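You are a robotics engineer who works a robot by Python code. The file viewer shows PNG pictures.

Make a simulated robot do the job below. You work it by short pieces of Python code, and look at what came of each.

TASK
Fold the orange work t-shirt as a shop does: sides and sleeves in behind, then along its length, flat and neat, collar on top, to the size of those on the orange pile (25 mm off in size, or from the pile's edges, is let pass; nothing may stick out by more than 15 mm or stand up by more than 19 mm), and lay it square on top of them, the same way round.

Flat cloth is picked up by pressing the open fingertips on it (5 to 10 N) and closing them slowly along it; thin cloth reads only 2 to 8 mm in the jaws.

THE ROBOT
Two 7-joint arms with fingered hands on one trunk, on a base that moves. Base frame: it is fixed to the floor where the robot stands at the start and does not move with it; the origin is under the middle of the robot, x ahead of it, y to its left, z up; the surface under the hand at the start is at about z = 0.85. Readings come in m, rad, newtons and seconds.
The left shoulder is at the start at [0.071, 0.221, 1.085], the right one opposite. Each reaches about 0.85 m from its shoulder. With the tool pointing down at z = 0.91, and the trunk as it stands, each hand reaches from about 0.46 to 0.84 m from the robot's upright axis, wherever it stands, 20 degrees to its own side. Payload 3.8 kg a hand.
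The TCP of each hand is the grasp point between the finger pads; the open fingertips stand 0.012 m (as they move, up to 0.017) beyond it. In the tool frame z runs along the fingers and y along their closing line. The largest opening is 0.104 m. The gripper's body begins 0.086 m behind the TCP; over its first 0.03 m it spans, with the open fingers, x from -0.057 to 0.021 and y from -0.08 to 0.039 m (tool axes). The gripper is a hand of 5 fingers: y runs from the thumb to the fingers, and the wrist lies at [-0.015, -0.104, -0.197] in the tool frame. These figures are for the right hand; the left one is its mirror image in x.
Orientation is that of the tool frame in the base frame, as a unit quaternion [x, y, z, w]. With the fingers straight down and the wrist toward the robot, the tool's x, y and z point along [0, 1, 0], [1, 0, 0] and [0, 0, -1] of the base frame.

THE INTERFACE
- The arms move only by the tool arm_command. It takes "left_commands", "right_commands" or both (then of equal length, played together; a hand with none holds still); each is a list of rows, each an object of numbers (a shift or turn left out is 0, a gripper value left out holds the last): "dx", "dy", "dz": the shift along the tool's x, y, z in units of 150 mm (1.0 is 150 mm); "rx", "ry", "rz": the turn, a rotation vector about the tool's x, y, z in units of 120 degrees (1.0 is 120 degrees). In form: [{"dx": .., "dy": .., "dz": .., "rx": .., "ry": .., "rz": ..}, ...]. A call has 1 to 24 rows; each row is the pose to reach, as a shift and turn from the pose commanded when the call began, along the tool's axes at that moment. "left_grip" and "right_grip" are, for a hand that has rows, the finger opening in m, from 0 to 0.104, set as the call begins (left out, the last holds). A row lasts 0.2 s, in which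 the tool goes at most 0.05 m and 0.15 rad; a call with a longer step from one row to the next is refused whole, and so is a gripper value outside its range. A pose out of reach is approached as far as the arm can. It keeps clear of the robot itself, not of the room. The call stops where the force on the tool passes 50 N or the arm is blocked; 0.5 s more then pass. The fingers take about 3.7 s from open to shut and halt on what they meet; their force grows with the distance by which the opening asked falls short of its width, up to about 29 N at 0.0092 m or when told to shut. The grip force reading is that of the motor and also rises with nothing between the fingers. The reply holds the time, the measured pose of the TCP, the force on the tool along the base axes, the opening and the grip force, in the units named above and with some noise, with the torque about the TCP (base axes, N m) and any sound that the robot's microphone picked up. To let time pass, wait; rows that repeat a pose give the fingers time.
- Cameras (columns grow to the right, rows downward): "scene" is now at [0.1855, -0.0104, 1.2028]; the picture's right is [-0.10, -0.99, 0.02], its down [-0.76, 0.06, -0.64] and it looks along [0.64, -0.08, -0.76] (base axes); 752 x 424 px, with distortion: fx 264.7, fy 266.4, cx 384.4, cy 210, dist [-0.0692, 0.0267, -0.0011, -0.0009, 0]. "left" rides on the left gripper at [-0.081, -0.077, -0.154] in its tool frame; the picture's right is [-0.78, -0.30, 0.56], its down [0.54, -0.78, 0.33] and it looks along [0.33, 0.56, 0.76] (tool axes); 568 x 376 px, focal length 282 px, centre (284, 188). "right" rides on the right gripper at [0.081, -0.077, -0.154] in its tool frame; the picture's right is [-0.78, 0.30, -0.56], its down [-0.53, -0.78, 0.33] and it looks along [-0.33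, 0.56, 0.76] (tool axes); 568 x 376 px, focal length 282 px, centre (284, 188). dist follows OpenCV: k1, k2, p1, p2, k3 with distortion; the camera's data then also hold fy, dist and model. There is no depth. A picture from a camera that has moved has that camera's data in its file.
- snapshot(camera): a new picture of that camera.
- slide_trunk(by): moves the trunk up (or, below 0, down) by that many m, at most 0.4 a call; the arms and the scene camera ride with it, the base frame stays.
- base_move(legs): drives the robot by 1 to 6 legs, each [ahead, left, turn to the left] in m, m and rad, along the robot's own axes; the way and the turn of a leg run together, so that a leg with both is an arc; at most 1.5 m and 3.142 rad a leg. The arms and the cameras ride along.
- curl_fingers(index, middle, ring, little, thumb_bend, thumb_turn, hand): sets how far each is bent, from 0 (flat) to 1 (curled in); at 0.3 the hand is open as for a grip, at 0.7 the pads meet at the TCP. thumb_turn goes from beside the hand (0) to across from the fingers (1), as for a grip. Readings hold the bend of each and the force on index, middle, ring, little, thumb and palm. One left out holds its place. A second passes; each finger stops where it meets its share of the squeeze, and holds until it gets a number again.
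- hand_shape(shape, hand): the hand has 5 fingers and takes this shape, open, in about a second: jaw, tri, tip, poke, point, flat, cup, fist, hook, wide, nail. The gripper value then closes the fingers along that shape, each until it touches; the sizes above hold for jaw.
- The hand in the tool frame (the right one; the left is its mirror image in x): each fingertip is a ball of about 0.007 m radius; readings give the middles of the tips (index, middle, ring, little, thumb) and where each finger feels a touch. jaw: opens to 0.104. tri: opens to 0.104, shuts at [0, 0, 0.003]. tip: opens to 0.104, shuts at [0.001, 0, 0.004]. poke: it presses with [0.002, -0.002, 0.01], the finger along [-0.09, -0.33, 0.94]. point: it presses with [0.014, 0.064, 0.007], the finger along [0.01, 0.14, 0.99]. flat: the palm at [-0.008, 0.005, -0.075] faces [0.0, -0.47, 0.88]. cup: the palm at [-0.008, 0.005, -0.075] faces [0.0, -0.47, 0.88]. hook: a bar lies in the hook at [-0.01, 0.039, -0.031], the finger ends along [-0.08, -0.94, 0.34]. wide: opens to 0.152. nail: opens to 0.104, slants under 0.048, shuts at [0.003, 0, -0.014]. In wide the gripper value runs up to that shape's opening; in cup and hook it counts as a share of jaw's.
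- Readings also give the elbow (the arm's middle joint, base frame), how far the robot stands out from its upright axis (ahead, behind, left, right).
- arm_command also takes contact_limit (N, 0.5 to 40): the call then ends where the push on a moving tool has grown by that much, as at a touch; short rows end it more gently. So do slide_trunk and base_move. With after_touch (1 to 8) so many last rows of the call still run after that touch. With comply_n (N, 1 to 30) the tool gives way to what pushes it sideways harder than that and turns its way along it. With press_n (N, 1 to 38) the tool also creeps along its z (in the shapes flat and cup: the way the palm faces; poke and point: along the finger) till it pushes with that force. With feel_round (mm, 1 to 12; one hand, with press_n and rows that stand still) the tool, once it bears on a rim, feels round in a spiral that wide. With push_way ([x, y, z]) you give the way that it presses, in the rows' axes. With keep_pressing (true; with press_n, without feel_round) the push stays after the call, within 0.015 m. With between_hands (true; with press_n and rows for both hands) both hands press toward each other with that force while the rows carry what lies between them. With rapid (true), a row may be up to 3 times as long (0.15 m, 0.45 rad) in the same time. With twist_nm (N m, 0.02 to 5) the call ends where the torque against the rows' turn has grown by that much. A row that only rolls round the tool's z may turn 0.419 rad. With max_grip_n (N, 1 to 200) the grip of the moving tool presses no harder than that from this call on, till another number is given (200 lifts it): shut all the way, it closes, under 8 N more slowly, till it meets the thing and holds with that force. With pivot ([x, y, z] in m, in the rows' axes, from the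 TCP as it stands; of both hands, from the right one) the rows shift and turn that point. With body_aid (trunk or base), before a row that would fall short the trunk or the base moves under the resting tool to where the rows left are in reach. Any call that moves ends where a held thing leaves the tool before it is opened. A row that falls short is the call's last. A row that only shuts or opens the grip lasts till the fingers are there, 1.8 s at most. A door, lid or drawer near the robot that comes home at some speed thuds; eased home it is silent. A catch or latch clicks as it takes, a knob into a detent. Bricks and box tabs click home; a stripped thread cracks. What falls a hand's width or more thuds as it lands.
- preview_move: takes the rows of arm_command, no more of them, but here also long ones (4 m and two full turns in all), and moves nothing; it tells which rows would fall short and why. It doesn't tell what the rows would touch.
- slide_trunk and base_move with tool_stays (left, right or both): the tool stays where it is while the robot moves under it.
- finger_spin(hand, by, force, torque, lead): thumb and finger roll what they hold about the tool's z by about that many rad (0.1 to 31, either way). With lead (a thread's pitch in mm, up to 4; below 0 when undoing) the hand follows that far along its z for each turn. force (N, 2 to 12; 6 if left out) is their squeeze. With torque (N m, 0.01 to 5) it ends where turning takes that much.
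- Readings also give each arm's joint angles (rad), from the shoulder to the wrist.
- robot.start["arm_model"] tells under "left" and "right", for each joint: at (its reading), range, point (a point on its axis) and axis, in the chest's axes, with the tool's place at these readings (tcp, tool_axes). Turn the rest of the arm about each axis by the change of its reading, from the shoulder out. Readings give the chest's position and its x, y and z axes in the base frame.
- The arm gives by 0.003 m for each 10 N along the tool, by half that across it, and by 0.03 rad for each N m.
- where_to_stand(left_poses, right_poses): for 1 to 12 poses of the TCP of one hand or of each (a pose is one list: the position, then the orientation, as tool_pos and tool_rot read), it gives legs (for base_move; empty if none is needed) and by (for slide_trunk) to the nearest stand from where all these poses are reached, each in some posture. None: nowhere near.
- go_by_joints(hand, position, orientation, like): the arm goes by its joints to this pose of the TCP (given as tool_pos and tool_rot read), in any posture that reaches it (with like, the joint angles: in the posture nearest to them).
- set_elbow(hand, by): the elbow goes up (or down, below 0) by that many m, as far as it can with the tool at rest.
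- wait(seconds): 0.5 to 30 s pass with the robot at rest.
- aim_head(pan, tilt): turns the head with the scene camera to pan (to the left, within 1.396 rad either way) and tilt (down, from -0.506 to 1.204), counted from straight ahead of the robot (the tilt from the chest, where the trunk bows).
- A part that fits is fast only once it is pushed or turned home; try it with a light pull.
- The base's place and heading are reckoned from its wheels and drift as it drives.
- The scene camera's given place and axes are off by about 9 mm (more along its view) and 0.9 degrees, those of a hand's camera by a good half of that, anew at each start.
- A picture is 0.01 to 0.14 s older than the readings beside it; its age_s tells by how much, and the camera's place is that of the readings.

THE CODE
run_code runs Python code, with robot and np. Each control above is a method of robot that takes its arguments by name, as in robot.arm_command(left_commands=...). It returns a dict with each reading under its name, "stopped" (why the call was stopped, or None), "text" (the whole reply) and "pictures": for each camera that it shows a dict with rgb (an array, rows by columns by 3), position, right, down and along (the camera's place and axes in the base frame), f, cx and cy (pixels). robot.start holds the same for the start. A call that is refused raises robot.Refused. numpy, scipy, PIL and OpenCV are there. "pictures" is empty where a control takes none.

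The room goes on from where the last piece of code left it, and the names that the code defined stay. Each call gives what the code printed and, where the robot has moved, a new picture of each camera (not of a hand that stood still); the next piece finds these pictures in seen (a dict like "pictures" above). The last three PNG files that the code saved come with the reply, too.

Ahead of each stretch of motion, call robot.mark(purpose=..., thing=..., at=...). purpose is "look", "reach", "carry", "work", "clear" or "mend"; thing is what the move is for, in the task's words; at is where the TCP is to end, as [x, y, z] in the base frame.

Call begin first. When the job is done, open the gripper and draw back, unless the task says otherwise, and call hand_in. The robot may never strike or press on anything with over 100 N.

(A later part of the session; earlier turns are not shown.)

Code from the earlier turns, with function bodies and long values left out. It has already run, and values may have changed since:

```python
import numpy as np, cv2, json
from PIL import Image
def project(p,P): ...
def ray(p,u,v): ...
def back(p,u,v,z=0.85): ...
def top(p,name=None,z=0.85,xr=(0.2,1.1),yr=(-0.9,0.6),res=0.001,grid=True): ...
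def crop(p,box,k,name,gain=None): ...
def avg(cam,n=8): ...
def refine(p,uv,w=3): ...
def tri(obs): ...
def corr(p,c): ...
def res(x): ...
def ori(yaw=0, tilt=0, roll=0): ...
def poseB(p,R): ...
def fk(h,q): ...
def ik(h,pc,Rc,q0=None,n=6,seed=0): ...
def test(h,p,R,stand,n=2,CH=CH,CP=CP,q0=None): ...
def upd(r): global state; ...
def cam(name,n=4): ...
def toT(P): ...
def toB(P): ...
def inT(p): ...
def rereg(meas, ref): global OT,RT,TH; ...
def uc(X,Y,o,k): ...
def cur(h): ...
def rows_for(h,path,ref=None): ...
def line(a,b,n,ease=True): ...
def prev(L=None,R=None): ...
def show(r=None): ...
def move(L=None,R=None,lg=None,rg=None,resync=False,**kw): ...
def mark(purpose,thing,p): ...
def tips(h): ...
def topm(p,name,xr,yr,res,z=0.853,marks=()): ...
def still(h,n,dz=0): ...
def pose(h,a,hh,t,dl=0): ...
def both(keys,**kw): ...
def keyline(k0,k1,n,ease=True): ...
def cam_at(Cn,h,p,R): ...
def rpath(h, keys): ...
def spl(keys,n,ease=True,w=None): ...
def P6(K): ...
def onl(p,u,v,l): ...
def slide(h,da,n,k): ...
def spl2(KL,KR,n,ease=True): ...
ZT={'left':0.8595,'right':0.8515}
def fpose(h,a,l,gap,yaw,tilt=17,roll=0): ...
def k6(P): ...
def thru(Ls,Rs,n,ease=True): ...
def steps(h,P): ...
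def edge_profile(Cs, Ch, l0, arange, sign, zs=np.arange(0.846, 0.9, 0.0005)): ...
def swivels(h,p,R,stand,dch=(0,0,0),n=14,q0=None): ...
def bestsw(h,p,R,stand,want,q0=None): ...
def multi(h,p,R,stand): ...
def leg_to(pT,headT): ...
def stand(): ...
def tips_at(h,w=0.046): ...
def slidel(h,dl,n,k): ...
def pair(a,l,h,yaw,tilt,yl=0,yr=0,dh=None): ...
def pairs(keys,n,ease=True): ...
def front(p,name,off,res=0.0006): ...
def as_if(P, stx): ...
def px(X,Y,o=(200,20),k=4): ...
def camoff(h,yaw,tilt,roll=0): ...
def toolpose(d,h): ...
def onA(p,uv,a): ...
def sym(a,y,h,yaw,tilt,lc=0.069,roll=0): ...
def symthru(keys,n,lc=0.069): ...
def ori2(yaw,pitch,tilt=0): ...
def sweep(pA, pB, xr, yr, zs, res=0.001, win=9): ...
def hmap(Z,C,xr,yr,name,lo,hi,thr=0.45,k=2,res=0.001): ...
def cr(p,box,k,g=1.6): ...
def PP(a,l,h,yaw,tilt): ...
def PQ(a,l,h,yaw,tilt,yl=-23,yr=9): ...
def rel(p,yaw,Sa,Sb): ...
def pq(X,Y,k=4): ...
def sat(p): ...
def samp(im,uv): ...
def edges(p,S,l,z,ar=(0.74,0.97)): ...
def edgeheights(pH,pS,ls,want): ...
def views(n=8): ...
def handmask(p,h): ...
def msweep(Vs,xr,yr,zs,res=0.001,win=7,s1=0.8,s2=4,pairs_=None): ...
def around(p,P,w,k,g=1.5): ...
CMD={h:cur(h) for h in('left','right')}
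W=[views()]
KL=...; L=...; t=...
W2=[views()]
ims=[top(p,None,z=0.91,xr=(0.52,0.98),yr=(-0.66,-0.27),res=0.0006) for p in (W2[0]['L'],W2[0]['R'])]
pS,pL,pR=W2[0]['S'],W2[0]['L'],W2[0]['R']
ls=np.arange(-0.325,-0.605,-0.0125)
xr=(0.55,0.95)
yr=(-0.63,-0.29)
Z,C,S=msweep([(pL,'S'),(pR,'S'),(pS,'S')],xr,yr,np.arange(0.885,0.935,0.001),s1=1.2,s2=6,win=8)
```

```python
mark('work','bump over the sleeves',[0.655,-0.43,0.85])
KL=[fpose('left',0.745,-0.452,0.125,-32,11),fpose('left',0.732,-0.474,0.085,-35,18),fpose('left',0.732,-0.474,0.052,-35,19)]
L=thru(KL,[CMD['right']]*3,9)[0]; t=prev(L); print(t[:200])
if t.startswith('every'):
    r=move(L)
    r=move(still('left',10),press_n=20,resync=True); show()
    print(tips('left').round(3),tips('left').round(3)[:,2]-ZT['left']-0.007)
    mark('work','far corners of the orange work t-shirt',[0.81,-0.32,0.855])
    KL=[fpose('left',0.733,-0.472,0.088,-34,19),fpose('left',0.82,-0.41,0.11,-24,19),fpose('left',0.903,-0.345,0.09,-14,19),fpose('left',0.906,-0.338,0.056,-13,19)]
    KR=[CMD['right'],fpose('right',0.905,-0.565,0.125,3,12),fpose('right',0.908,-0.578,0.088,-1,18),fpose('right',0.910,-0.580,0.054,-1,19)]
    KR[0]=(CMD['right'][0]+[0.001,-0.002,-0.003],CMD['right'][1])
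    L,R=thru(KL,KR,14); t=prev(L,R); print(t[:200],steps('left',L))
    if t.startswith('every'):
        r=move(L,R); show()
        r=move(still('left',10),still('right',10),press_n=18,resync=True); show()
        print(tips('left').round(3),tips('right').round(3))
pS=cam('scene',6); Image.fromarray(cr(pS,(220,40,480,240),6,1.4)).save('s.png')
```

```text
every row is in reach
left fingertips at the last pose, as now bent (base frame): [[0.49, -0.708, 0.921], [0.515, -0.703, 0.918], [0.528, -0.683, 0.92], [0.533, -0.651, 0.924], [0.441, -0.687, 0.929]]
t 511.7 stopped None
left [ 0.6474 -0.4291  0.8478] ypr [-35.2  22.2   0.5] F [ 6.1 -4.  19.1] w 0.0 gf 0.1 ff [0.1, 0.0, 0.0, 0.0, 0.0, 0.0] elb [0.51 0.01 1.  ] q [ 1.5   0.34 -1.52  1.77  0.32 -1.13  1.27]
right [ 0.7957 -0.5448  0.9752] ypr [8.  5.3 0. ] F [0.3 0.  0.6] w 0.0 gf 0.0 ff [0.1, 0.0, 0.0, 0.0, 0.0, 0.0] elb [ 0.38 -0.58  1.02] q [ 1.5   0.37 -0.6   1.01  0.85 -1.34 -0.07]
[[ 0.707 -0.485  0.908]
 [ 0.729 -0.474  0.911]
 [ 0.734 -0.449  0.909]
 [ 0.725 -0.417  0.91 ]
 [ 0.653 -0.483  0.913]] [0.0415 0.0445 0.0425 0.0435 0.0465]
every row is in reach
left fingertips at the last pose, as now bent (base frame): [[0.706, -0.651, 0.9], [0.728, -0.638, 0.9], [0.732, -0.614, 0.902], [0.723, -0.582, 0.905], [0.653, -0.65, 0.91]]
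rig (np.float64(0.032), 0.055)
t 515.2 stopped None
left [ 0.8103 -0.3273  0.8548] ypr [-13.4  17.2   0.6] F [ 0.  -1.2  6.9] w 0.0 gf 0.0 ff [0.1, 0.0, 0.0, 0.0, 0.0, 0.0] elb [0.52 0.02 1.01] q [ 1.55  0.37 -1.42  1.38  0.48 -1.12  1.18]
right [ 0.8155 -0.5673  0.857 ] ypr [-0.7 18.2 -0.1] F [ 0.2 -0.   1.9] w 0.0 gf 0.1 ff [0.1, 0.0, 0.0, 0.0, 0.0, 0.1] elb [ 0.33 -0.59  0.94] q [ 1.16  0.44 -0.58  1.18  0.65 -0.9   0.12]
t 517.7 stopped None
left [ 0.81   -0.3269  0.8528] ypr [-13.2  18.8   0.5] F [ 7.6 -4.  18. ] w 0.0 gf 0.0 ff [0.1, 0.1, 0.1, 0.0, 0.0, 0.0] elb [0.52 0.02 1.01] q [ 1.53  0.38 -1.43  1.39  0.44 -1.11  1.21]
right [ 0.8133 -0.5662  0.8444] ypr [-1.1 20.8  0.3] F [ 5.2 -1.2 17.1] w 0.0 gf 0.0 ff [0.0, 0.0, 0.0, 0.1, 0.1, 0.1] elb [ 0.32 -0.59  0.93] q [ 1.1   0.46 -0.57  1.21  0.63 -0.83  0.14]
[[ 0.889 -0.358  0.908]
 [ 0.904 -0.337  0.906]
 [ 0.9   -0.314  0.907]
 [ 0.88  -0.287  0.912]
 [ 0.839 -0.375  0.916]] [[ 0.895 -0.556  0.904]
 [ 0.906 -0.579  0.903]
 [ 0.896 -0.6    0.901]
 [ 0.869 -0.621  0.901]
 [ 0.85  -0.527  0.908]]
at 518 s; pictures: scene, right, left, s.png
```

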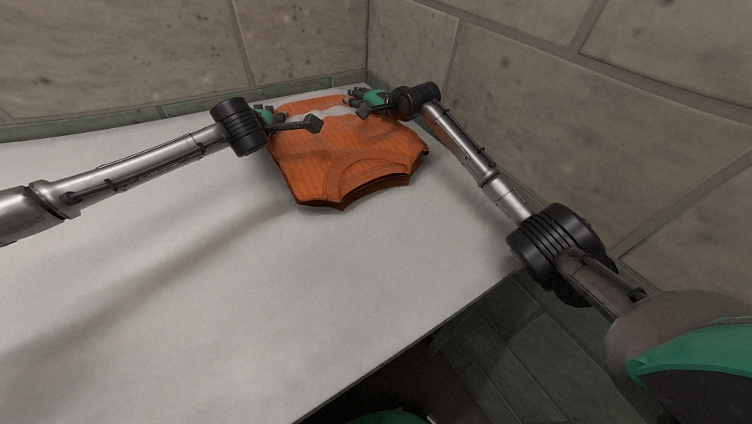

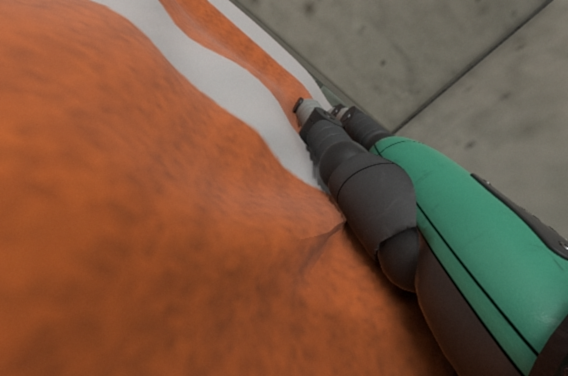

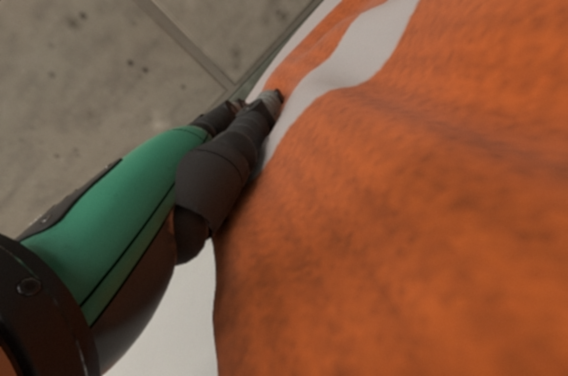

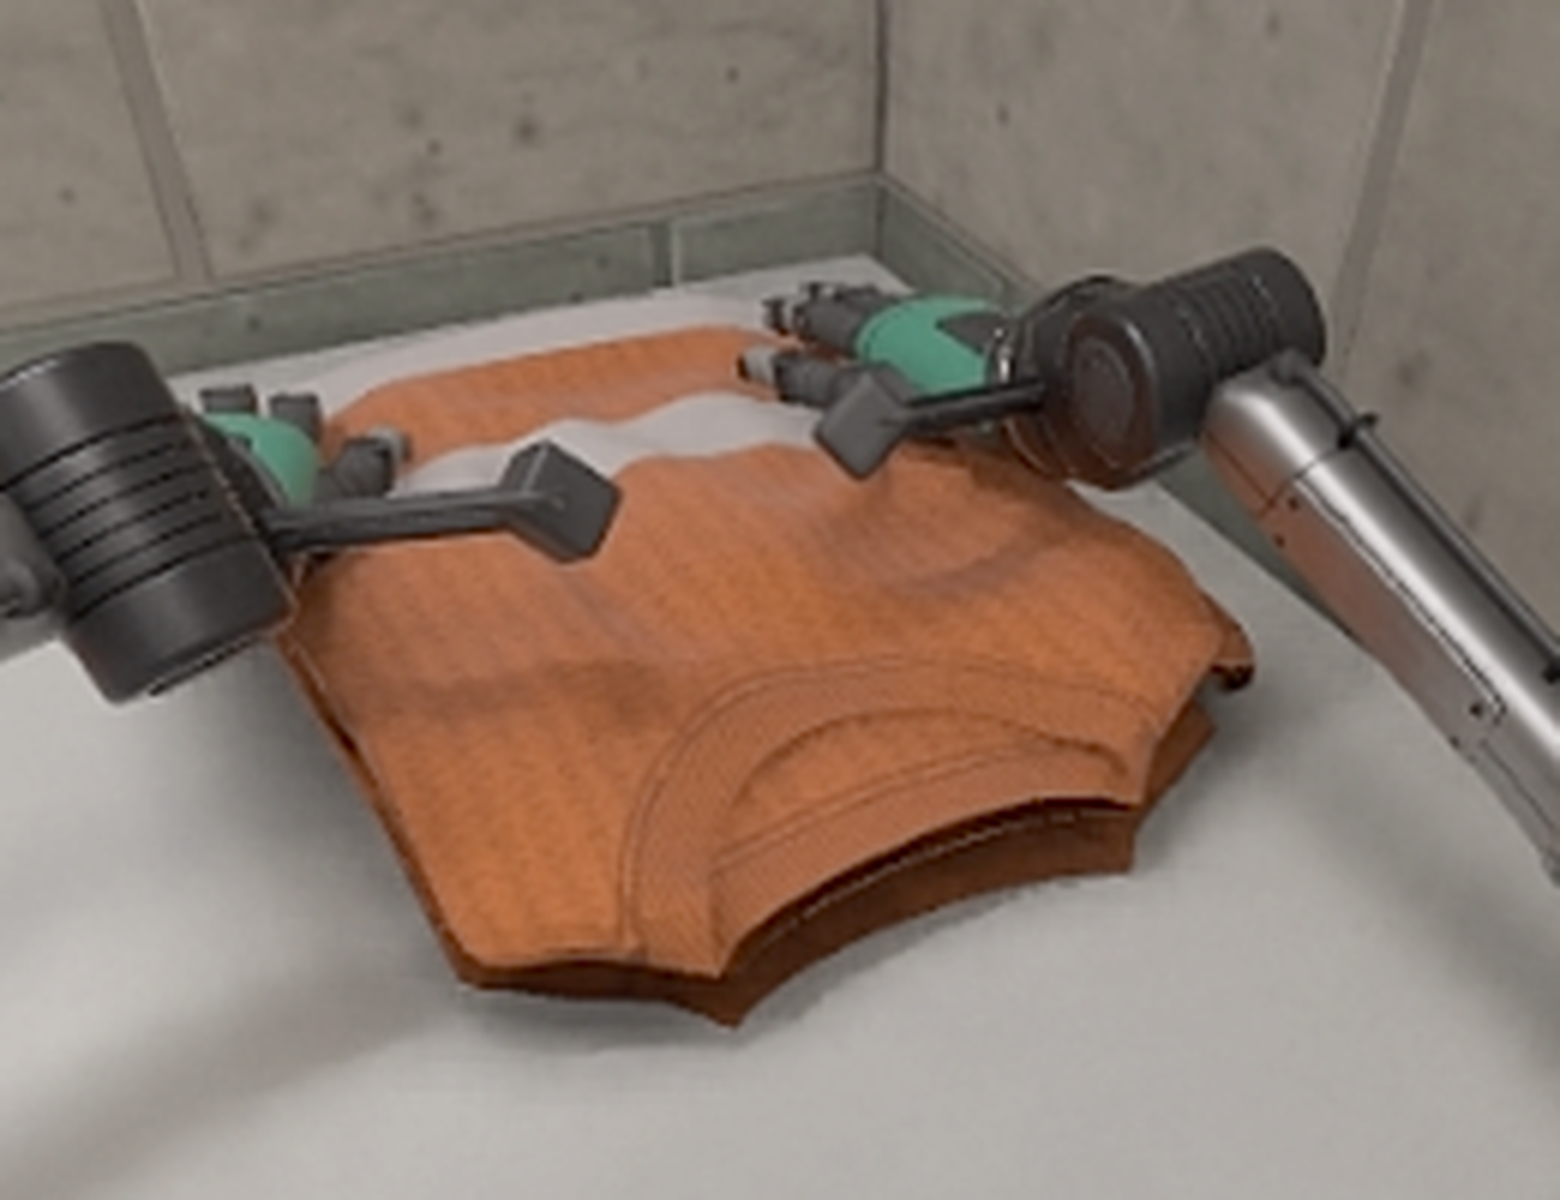

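```python
mark('clear','orange work t-shirt on the pile',[0.68,-0.37,1.02])
KL=[(CMD['left'][0]+[0,0,0.045],CMD['left'][1]),(np.array([0.785,-0.355,1.0]),ori(-18,5))]
KR=[(CMD['right'][0]+[0,0,0.045],CMD['right'][1]),(np.array([0.79,-0.545,0.993]),ori(8,5))]
L,R=thru(KL,KR,7); t=prev(L,R); print(t[:80])
r=move(L,R); show()
X=[views()]
KL=[(np.array([0.675,-0.35,1.03]),ori(-20,1))]; KR=[(np.array([0.715,-0.55,1.03]),ori(2,1))]
L,R=thru(KL,KR,5); t=prev(L,R); print(t[:200])
if t.startswith('every'):
    r=move(L,R); show(); X.append(views())
Image.fromarray(cr(X[-1]['S'],(220,40,480,240),6,1.4)).save('s.png')
ims=[top(p,None,z=0.905,xr=(0.52,0.98),yr=(-0.66,-0.27),res=0.0006) for p in (X[-1]['L'],X[-1]['R'])]
Image.fromarray(np.hstack(ims)).save('c.png')
```

```text
every row is in reach
left fingertips at the last pose, as now bent (base frame)
t 520.5 stopped None
left [ 0.7898 -0.3562  0.9866] ypr [-17.7   1.8  -0.1] F [-0.2 -0.8 -0.1] w 0.096 gf 0.1 ff [0.1, 0.0, 0.1, 0.1, 0.0, 0.1] elb [ 0.52 -0.04  1.09] q [ 1.8   0.18 -1.24  1.09  0.94 -1.38  0.78]
right [ 0.7959 -0.5462  0.9777] ypr [ 8.  2. -0.] F [0.4 0.4 0.5] w 0.096 gf 0.0 ff [0.0, 0.0, 0.0, 0.0, 0.0, 0.1] elb [ 0.39 -0.57  1.04] q [ 1.55  0.33 -0.6   0.93  0.83 -1.38 -0.09]
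every row is in reach
left fingertips at the last pose, as now bent (base frame): [[0.571, -0.638, 1.055], [0.594, -0.628, 1.052], [0.601, -0.606, 1.056], [0.598, -0.574, 1.067], [0.521, -0.633, 1.078
t 522.0 stopped None
left [ 0.6753 -0.3499  1.0294] ypr [-20.1   1.3   0.2] F [-0.3 -0.6 -0.3] w 0.096 gf 0.1 ff [0.1, 0.0, 0.1, 0.0, 0.0, 0.1] elb [ 0.53 -0.    1.1 ] q [ 1.82  0.31 -1.19  1.57  1.   -1.64  1.  ]
right [ 0.7145 -0.5495  1.03  ] ypr [2.2 1.3 0.2] F [0.7 0.1 0.7] w 0.096 gf 0.1 ff [0.1, 0.0, 0.0, 0.0, 0.0, 0.0] elb [ 0.35 -0.61  1.02] q [ 1.46  0.51 -0.53  1.39  0.84 -1.65  0.16]
at 522 s; pictures: scene, right, left, s.png, c.png
```

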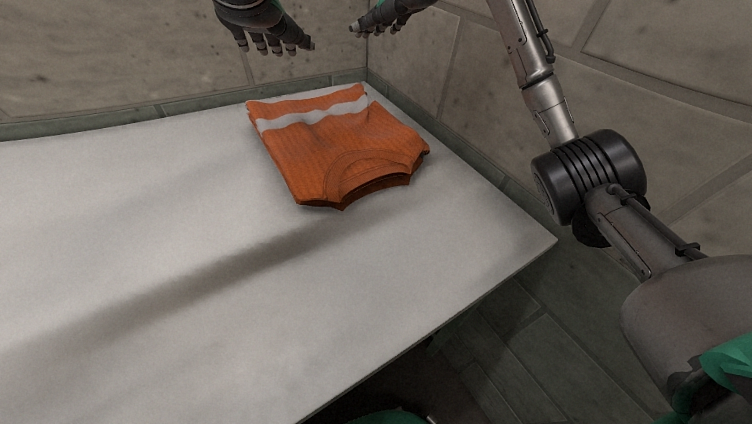

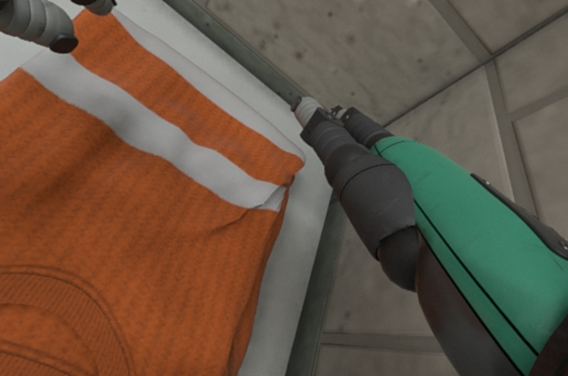

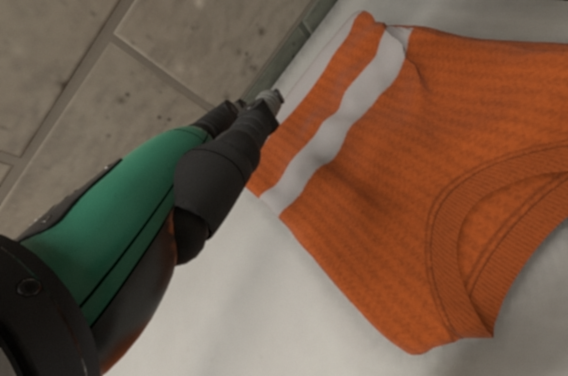

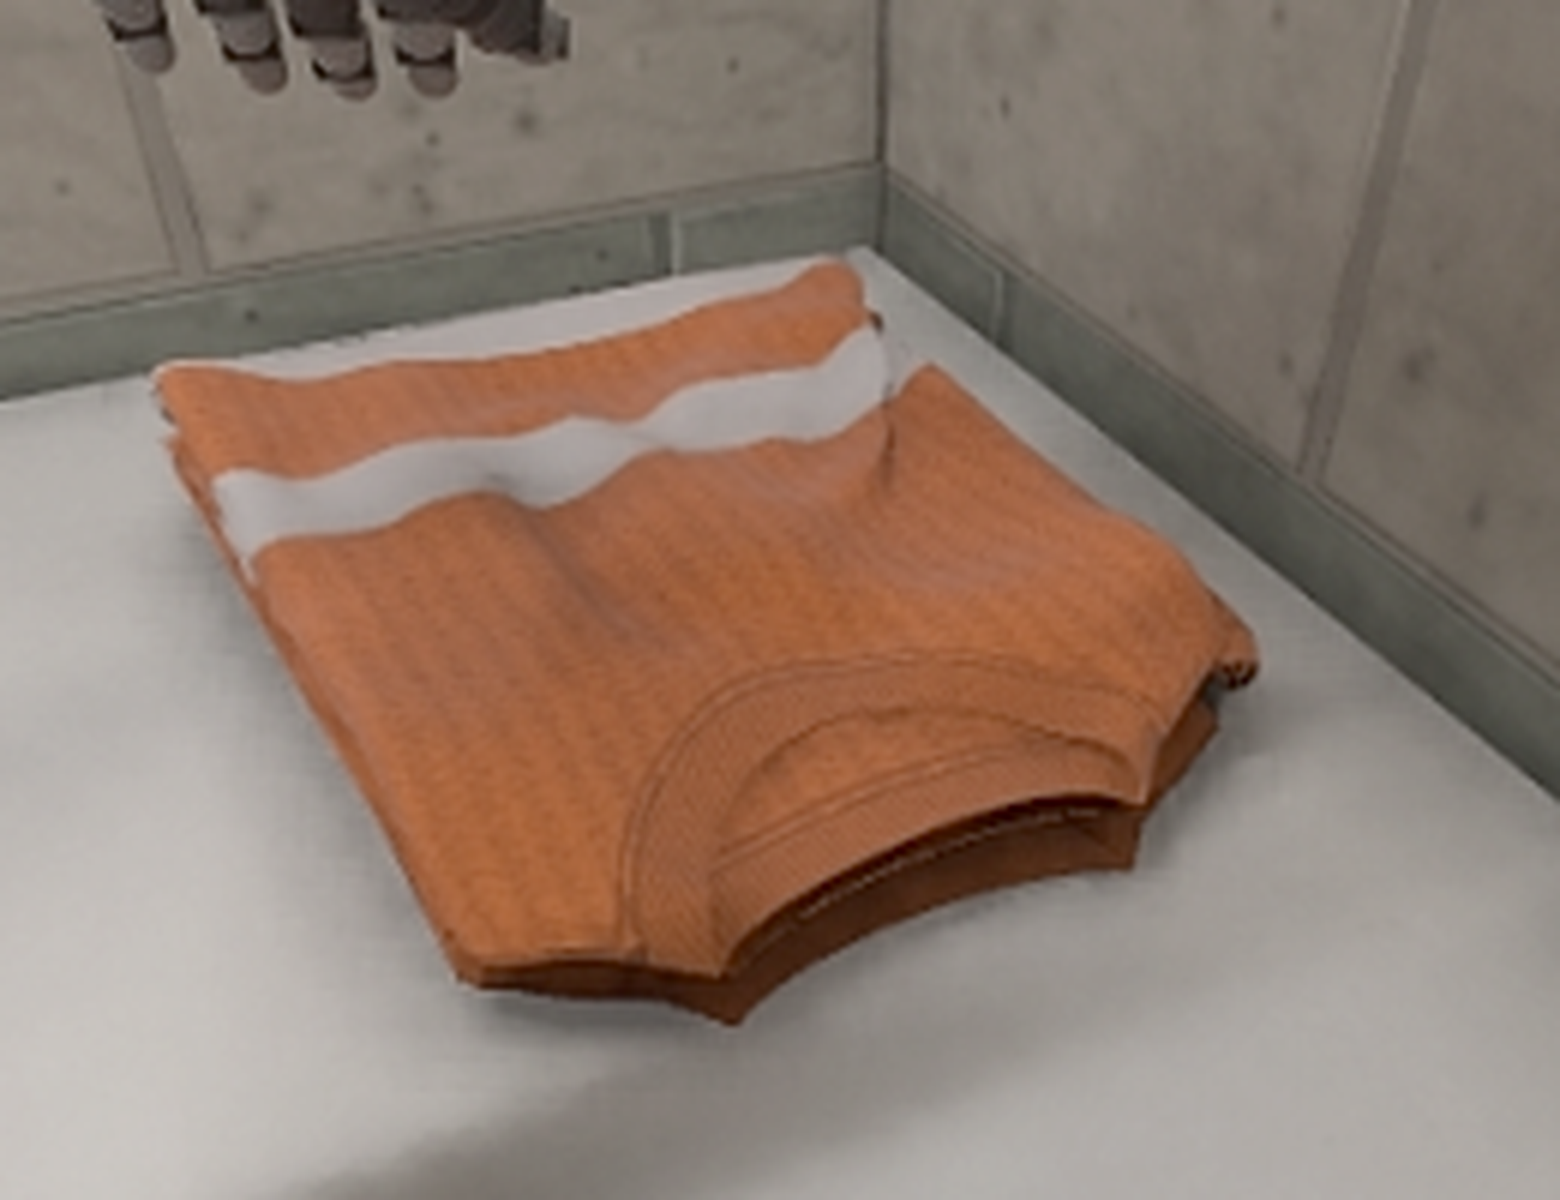

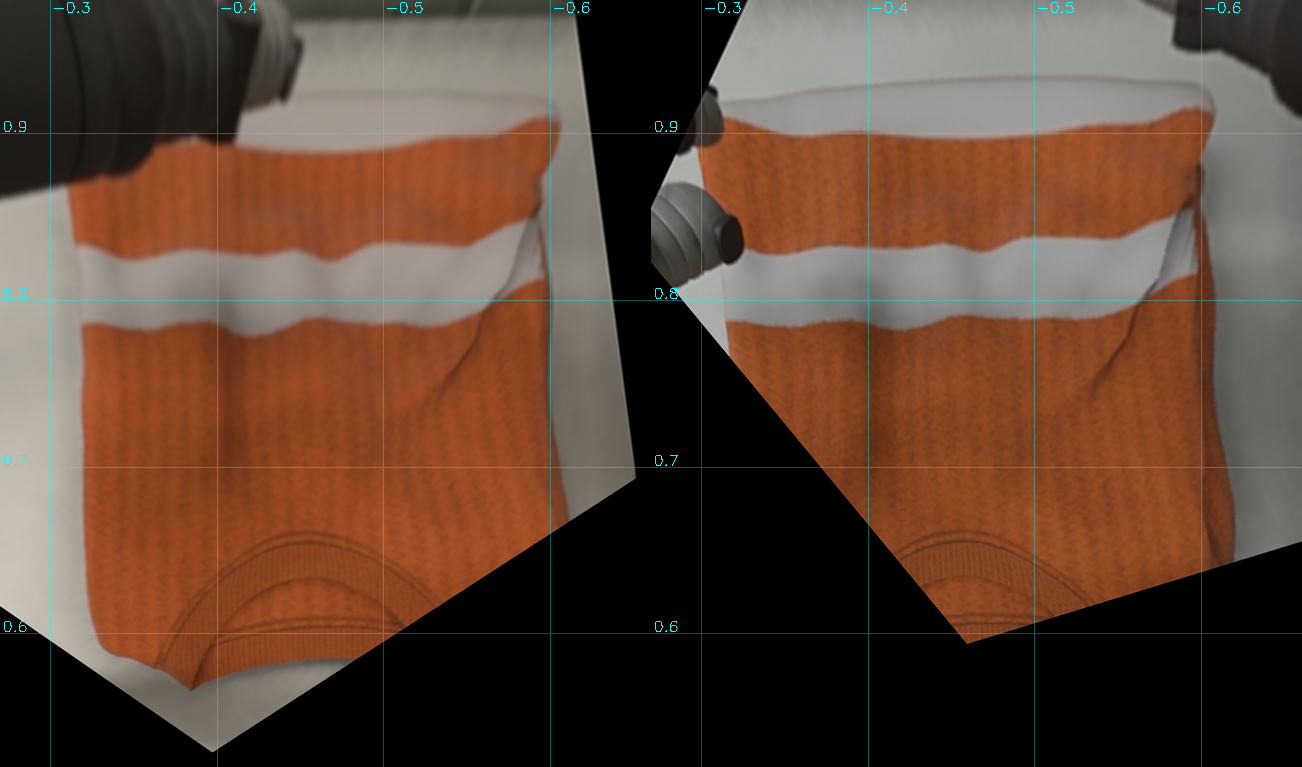

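```python
VS=[(X[0]['L'],'S'),(X[0]['R'],'S'),(X[1]['L'],'S'),(X[1]['R'],'S'),(X[1]['S'],'S')]
xr=(0.55,0.95); yr=(-0.64,-0.29)
Z,C,S=msweep(VS,xr,yr,np.arange(0.885,0.935,0.001),win=7)
im=hmap(Z,C,xr,yr,'s.png',0.88,0.945,thr=0.12,k=3)
Image.fromarray(np.hstack([cr(X[1]['R'],(170,130,350,376),5,1.8),cr(X[0]['R'],(200,170,380,376),5,1.8)[:1030].repeat(1,0).copy()[:1230] if False else np.pad(cr(X[0]['R'],(200,170,380,376),5,1.8),((0,200),(0,0),(0,0)))])).save('h.png')
Image.fromarray(cr(X[1]['S'],(385,110,445,180),16,1.8)).save('c.png')
print(X[1]['R']['position'],X[1]['L']['position'])
```

```text
[ 0.63425847 -0.47487363  1.18391256] [ 0.57130115 -0.39693908  1.17679092]
at 522 s; pictures: s.png, h.png, c.png
```

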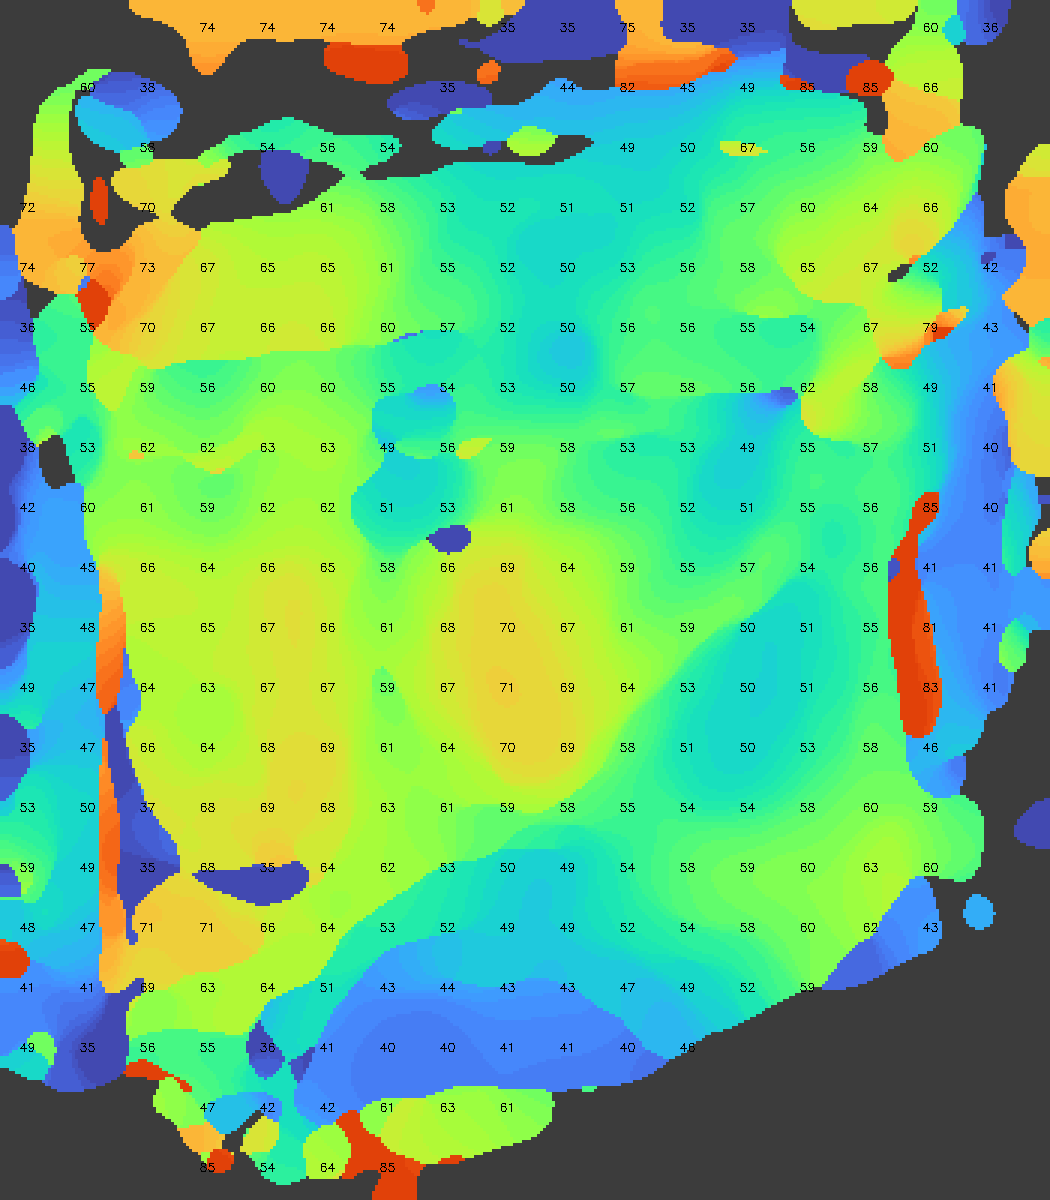

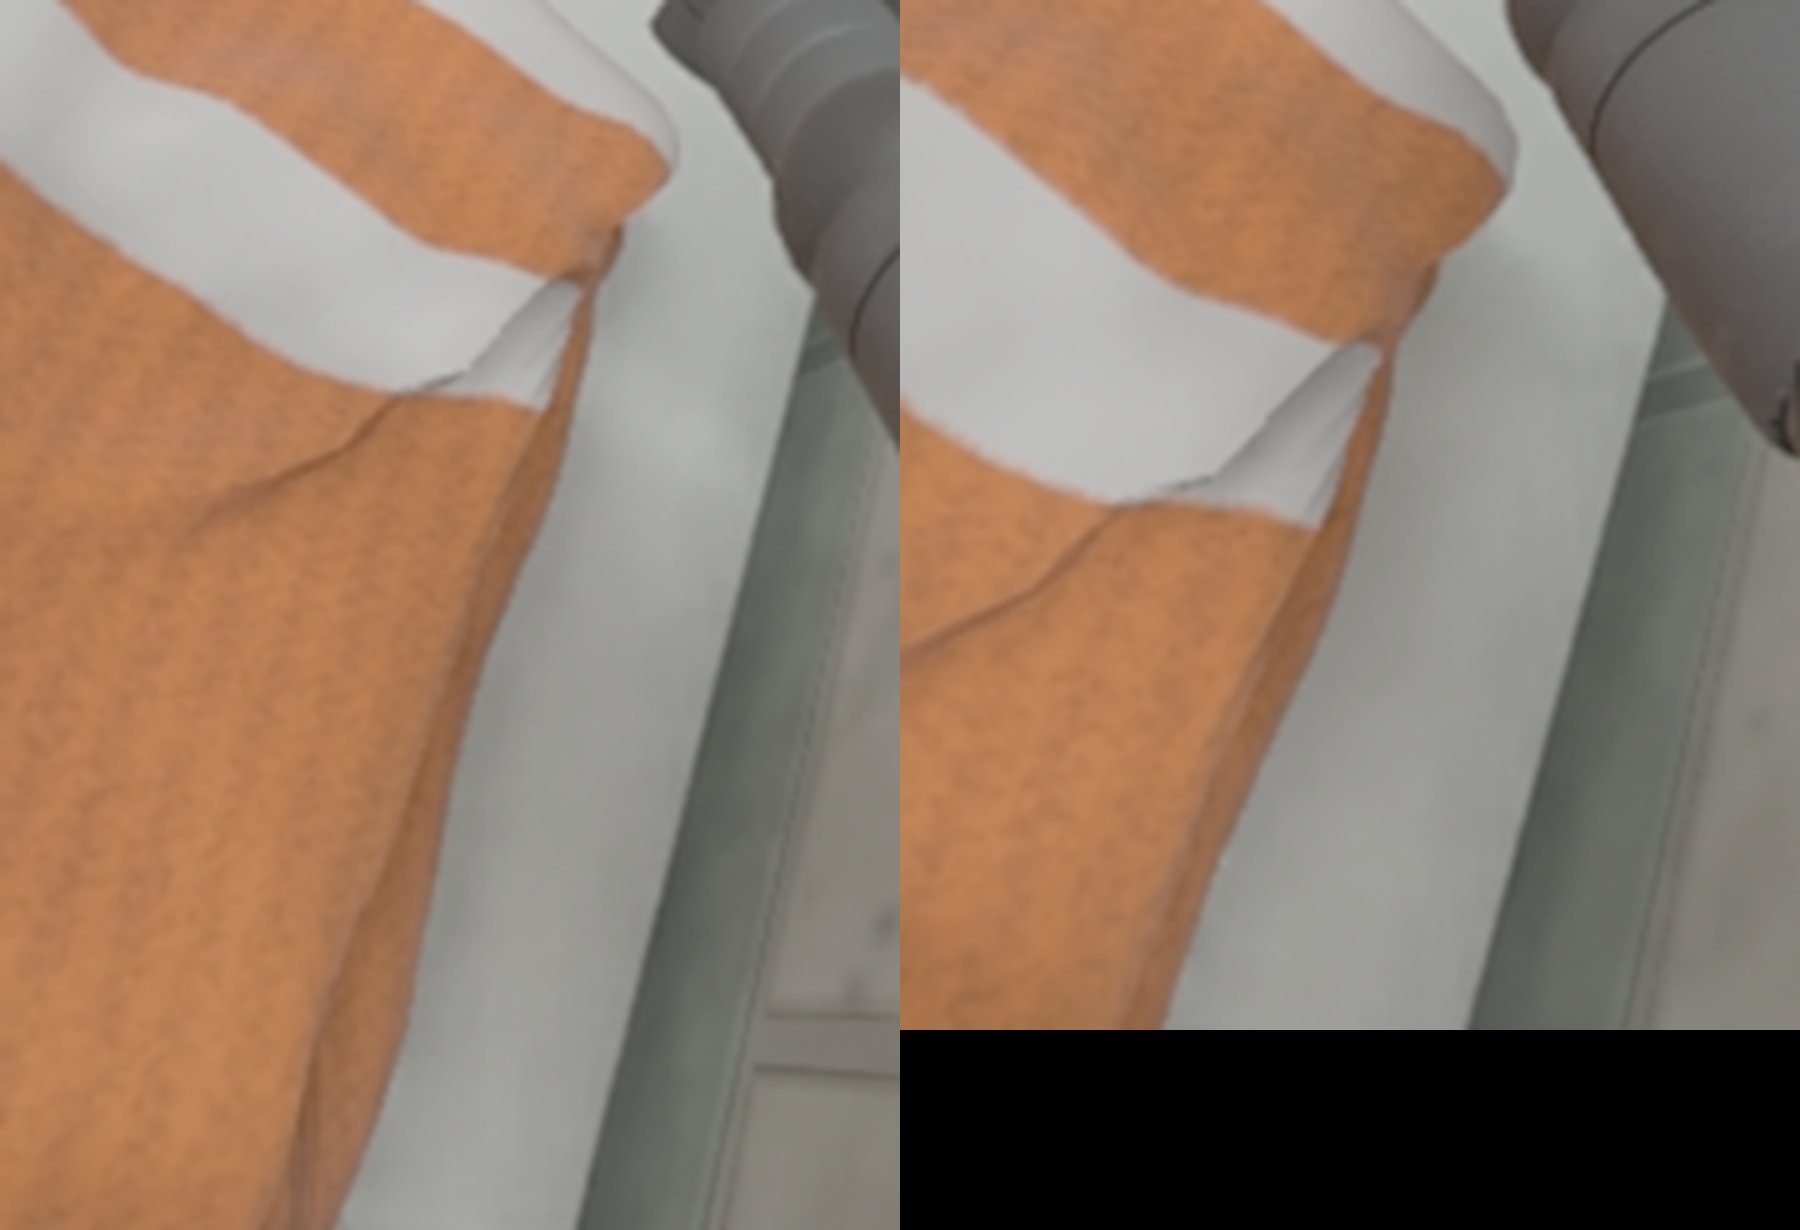

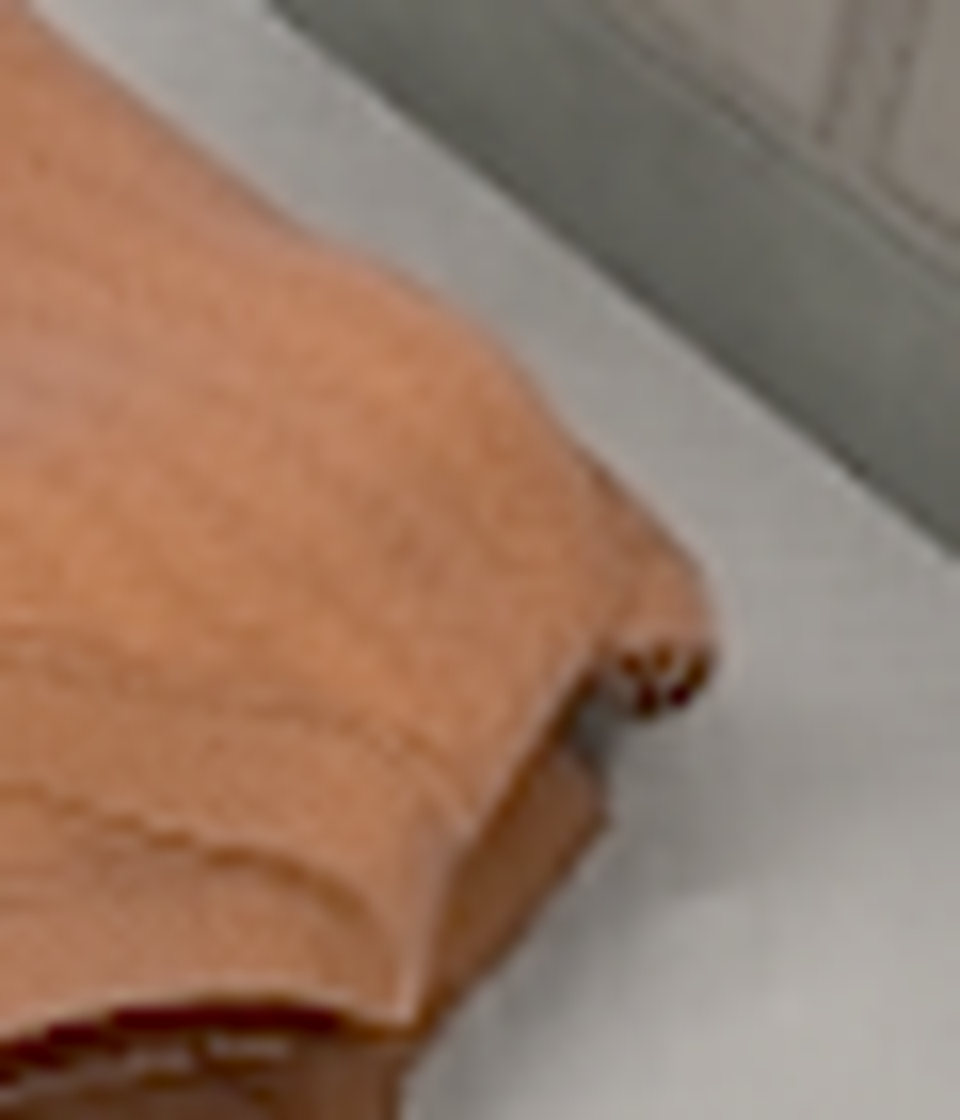

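```python
import inspect
V=views(8)
for k in 'SLR': print(k, V[k]['position'].round(3))
a=top(V['S'],None,0.905,(0.48,1.0),(-0.72,-0.22),0.0006)
Image.fromarray(a).save('s_top.png')
Image.fromarray(cr(V['S'],(230,90,560,340),4,1.3)).save('s.png')
Image.fromarray(np.vstack([cr(V['L'],(0,0,568,376),2,1.3),cr(V['R'],(0,0,568,376),2,1.3)])).save('lr.png')
```

```text
S [ 0.283 -0.266  1.202]
L [ 0.571 -0.397  1.177]
R [ 0.634 -0.475  1.184]
at 522 s; pictures: s_top.png, s.png, lr.png
```

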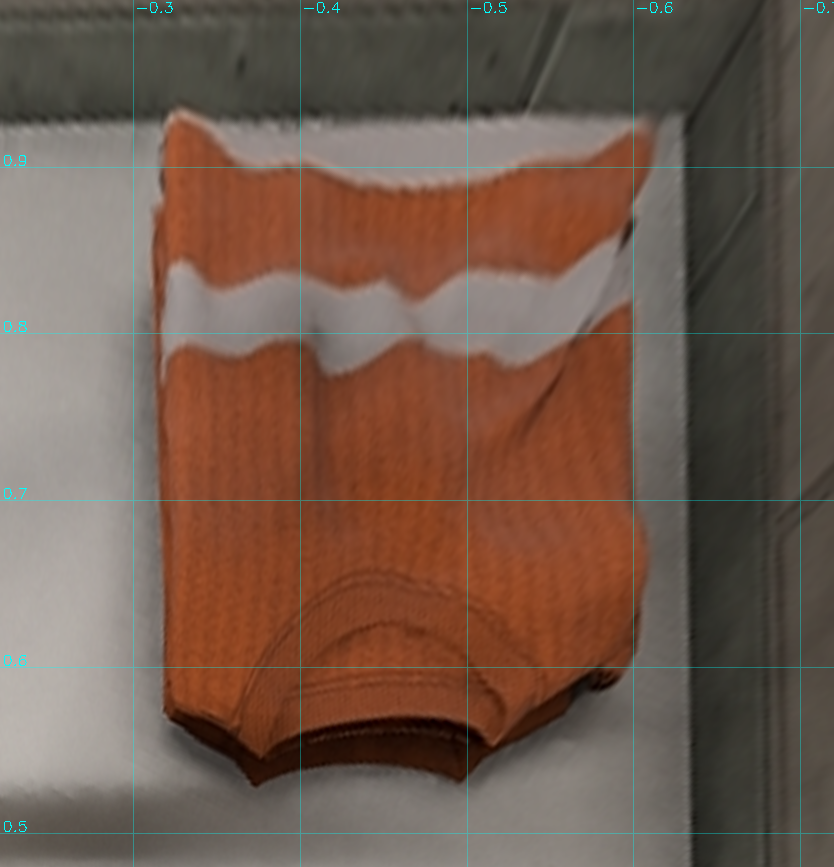

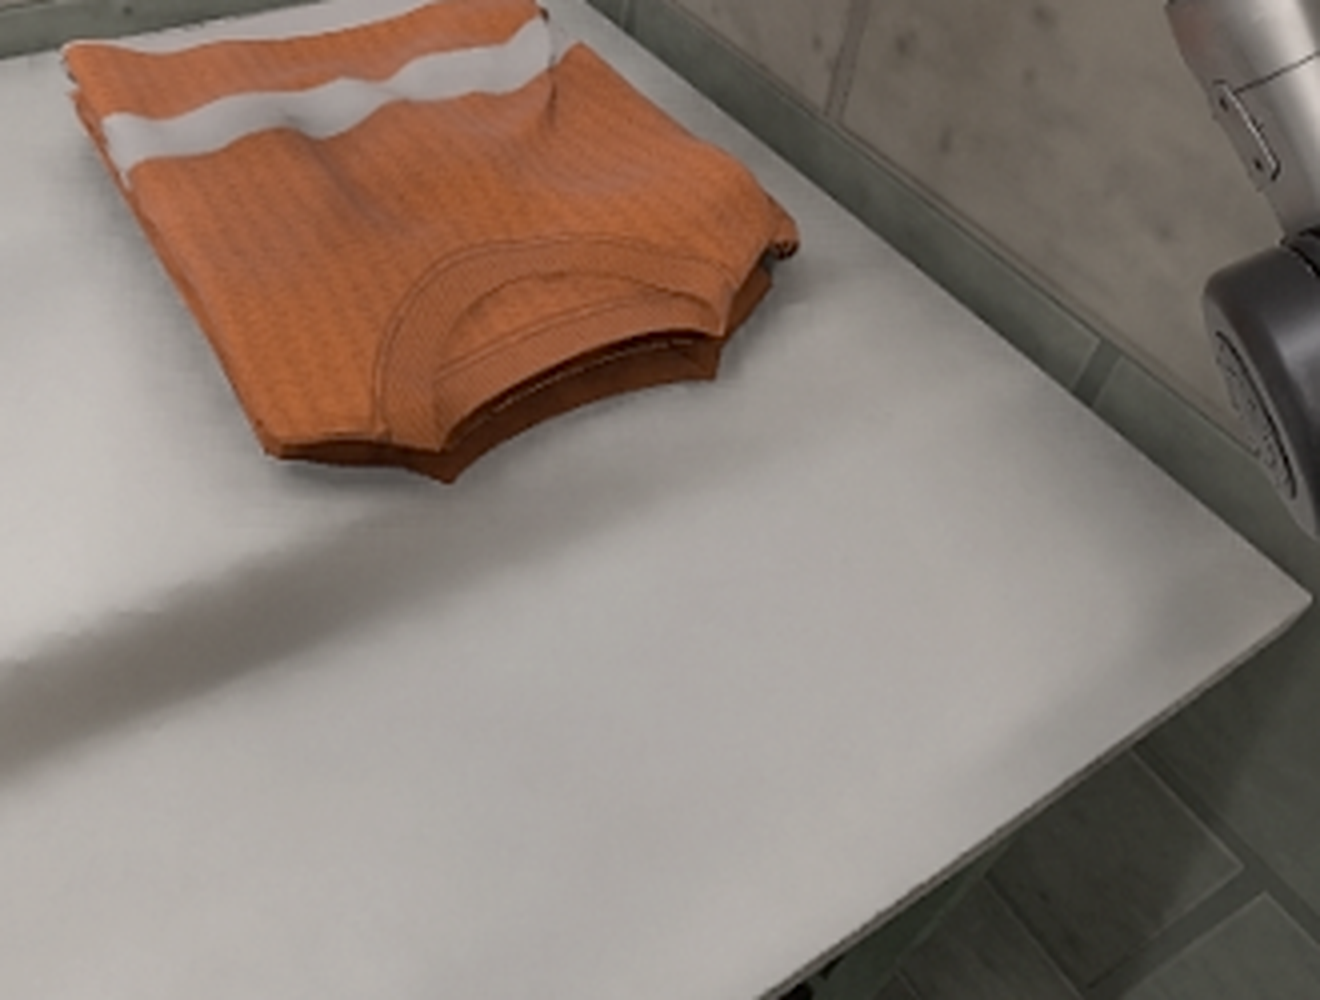

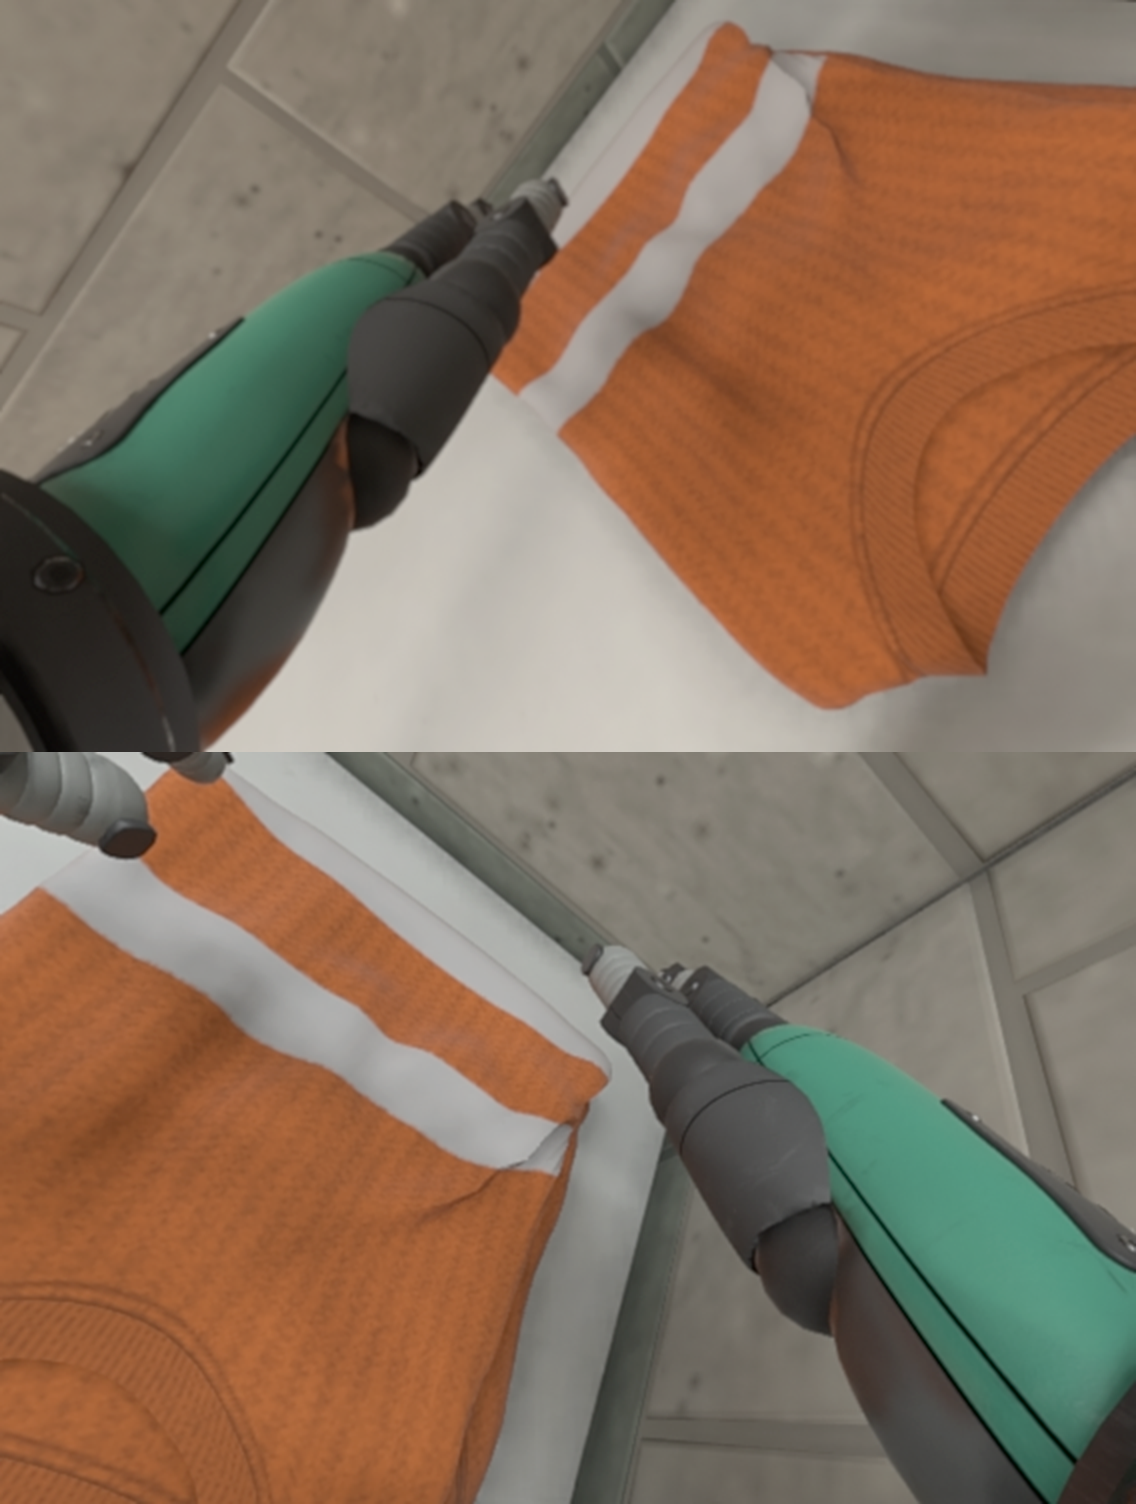

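```python
ims=[]
for k,z in(('R',0.905),('R',0.89),('L',0.905),('S',0.905)):
    im=top(V[k],None,z,(0.54,0.96),(-0.68,-0.50),0.0005)
    im=(255*(im/255.)**(1/1.2)).astype('u1')
    ims.append(im)
Image.fromarray(np.hstack(ims)).save('edge.png')
Image.fromarray(cr(V['R'],(170,200,330,376),6,1.3)).save('r.png')
Image.fromarray(cr(V['S'],(370,90,450,200),10,1.5)).save('s.png')
show()
```

```text
t 522.0 stopped None
left [ 0.6753 -0.3499  1.0294] ypr [-20.1   1.3   0.2] F [-0.3 -0.6 -0.3] w 0.096 gf 0.1 ff [0.1, 0.0, 0.1, 0.0, 0.0, 0.1] elb [ 0.53 -0.    1.1 ] q [ 1.82  0.31 -1.19  1.57  1.   -1.64  1.  ]
right [ 0.7145 -0.5495  1.03  ] ypr [2.2 1.3 0.2] F [0.7 0.1 0.7] w 0.096 gf 0.1 ff [0.1, 0.0, 0.0, 0.0, 0.0, 0.0] elb [ 0.35 -0.61  1.02] q [ 1.46  0.51 -0.53  1.39  0.84 -1.65  0.16]
at 522 s; pictures: edge.png, r.png, s.png
```

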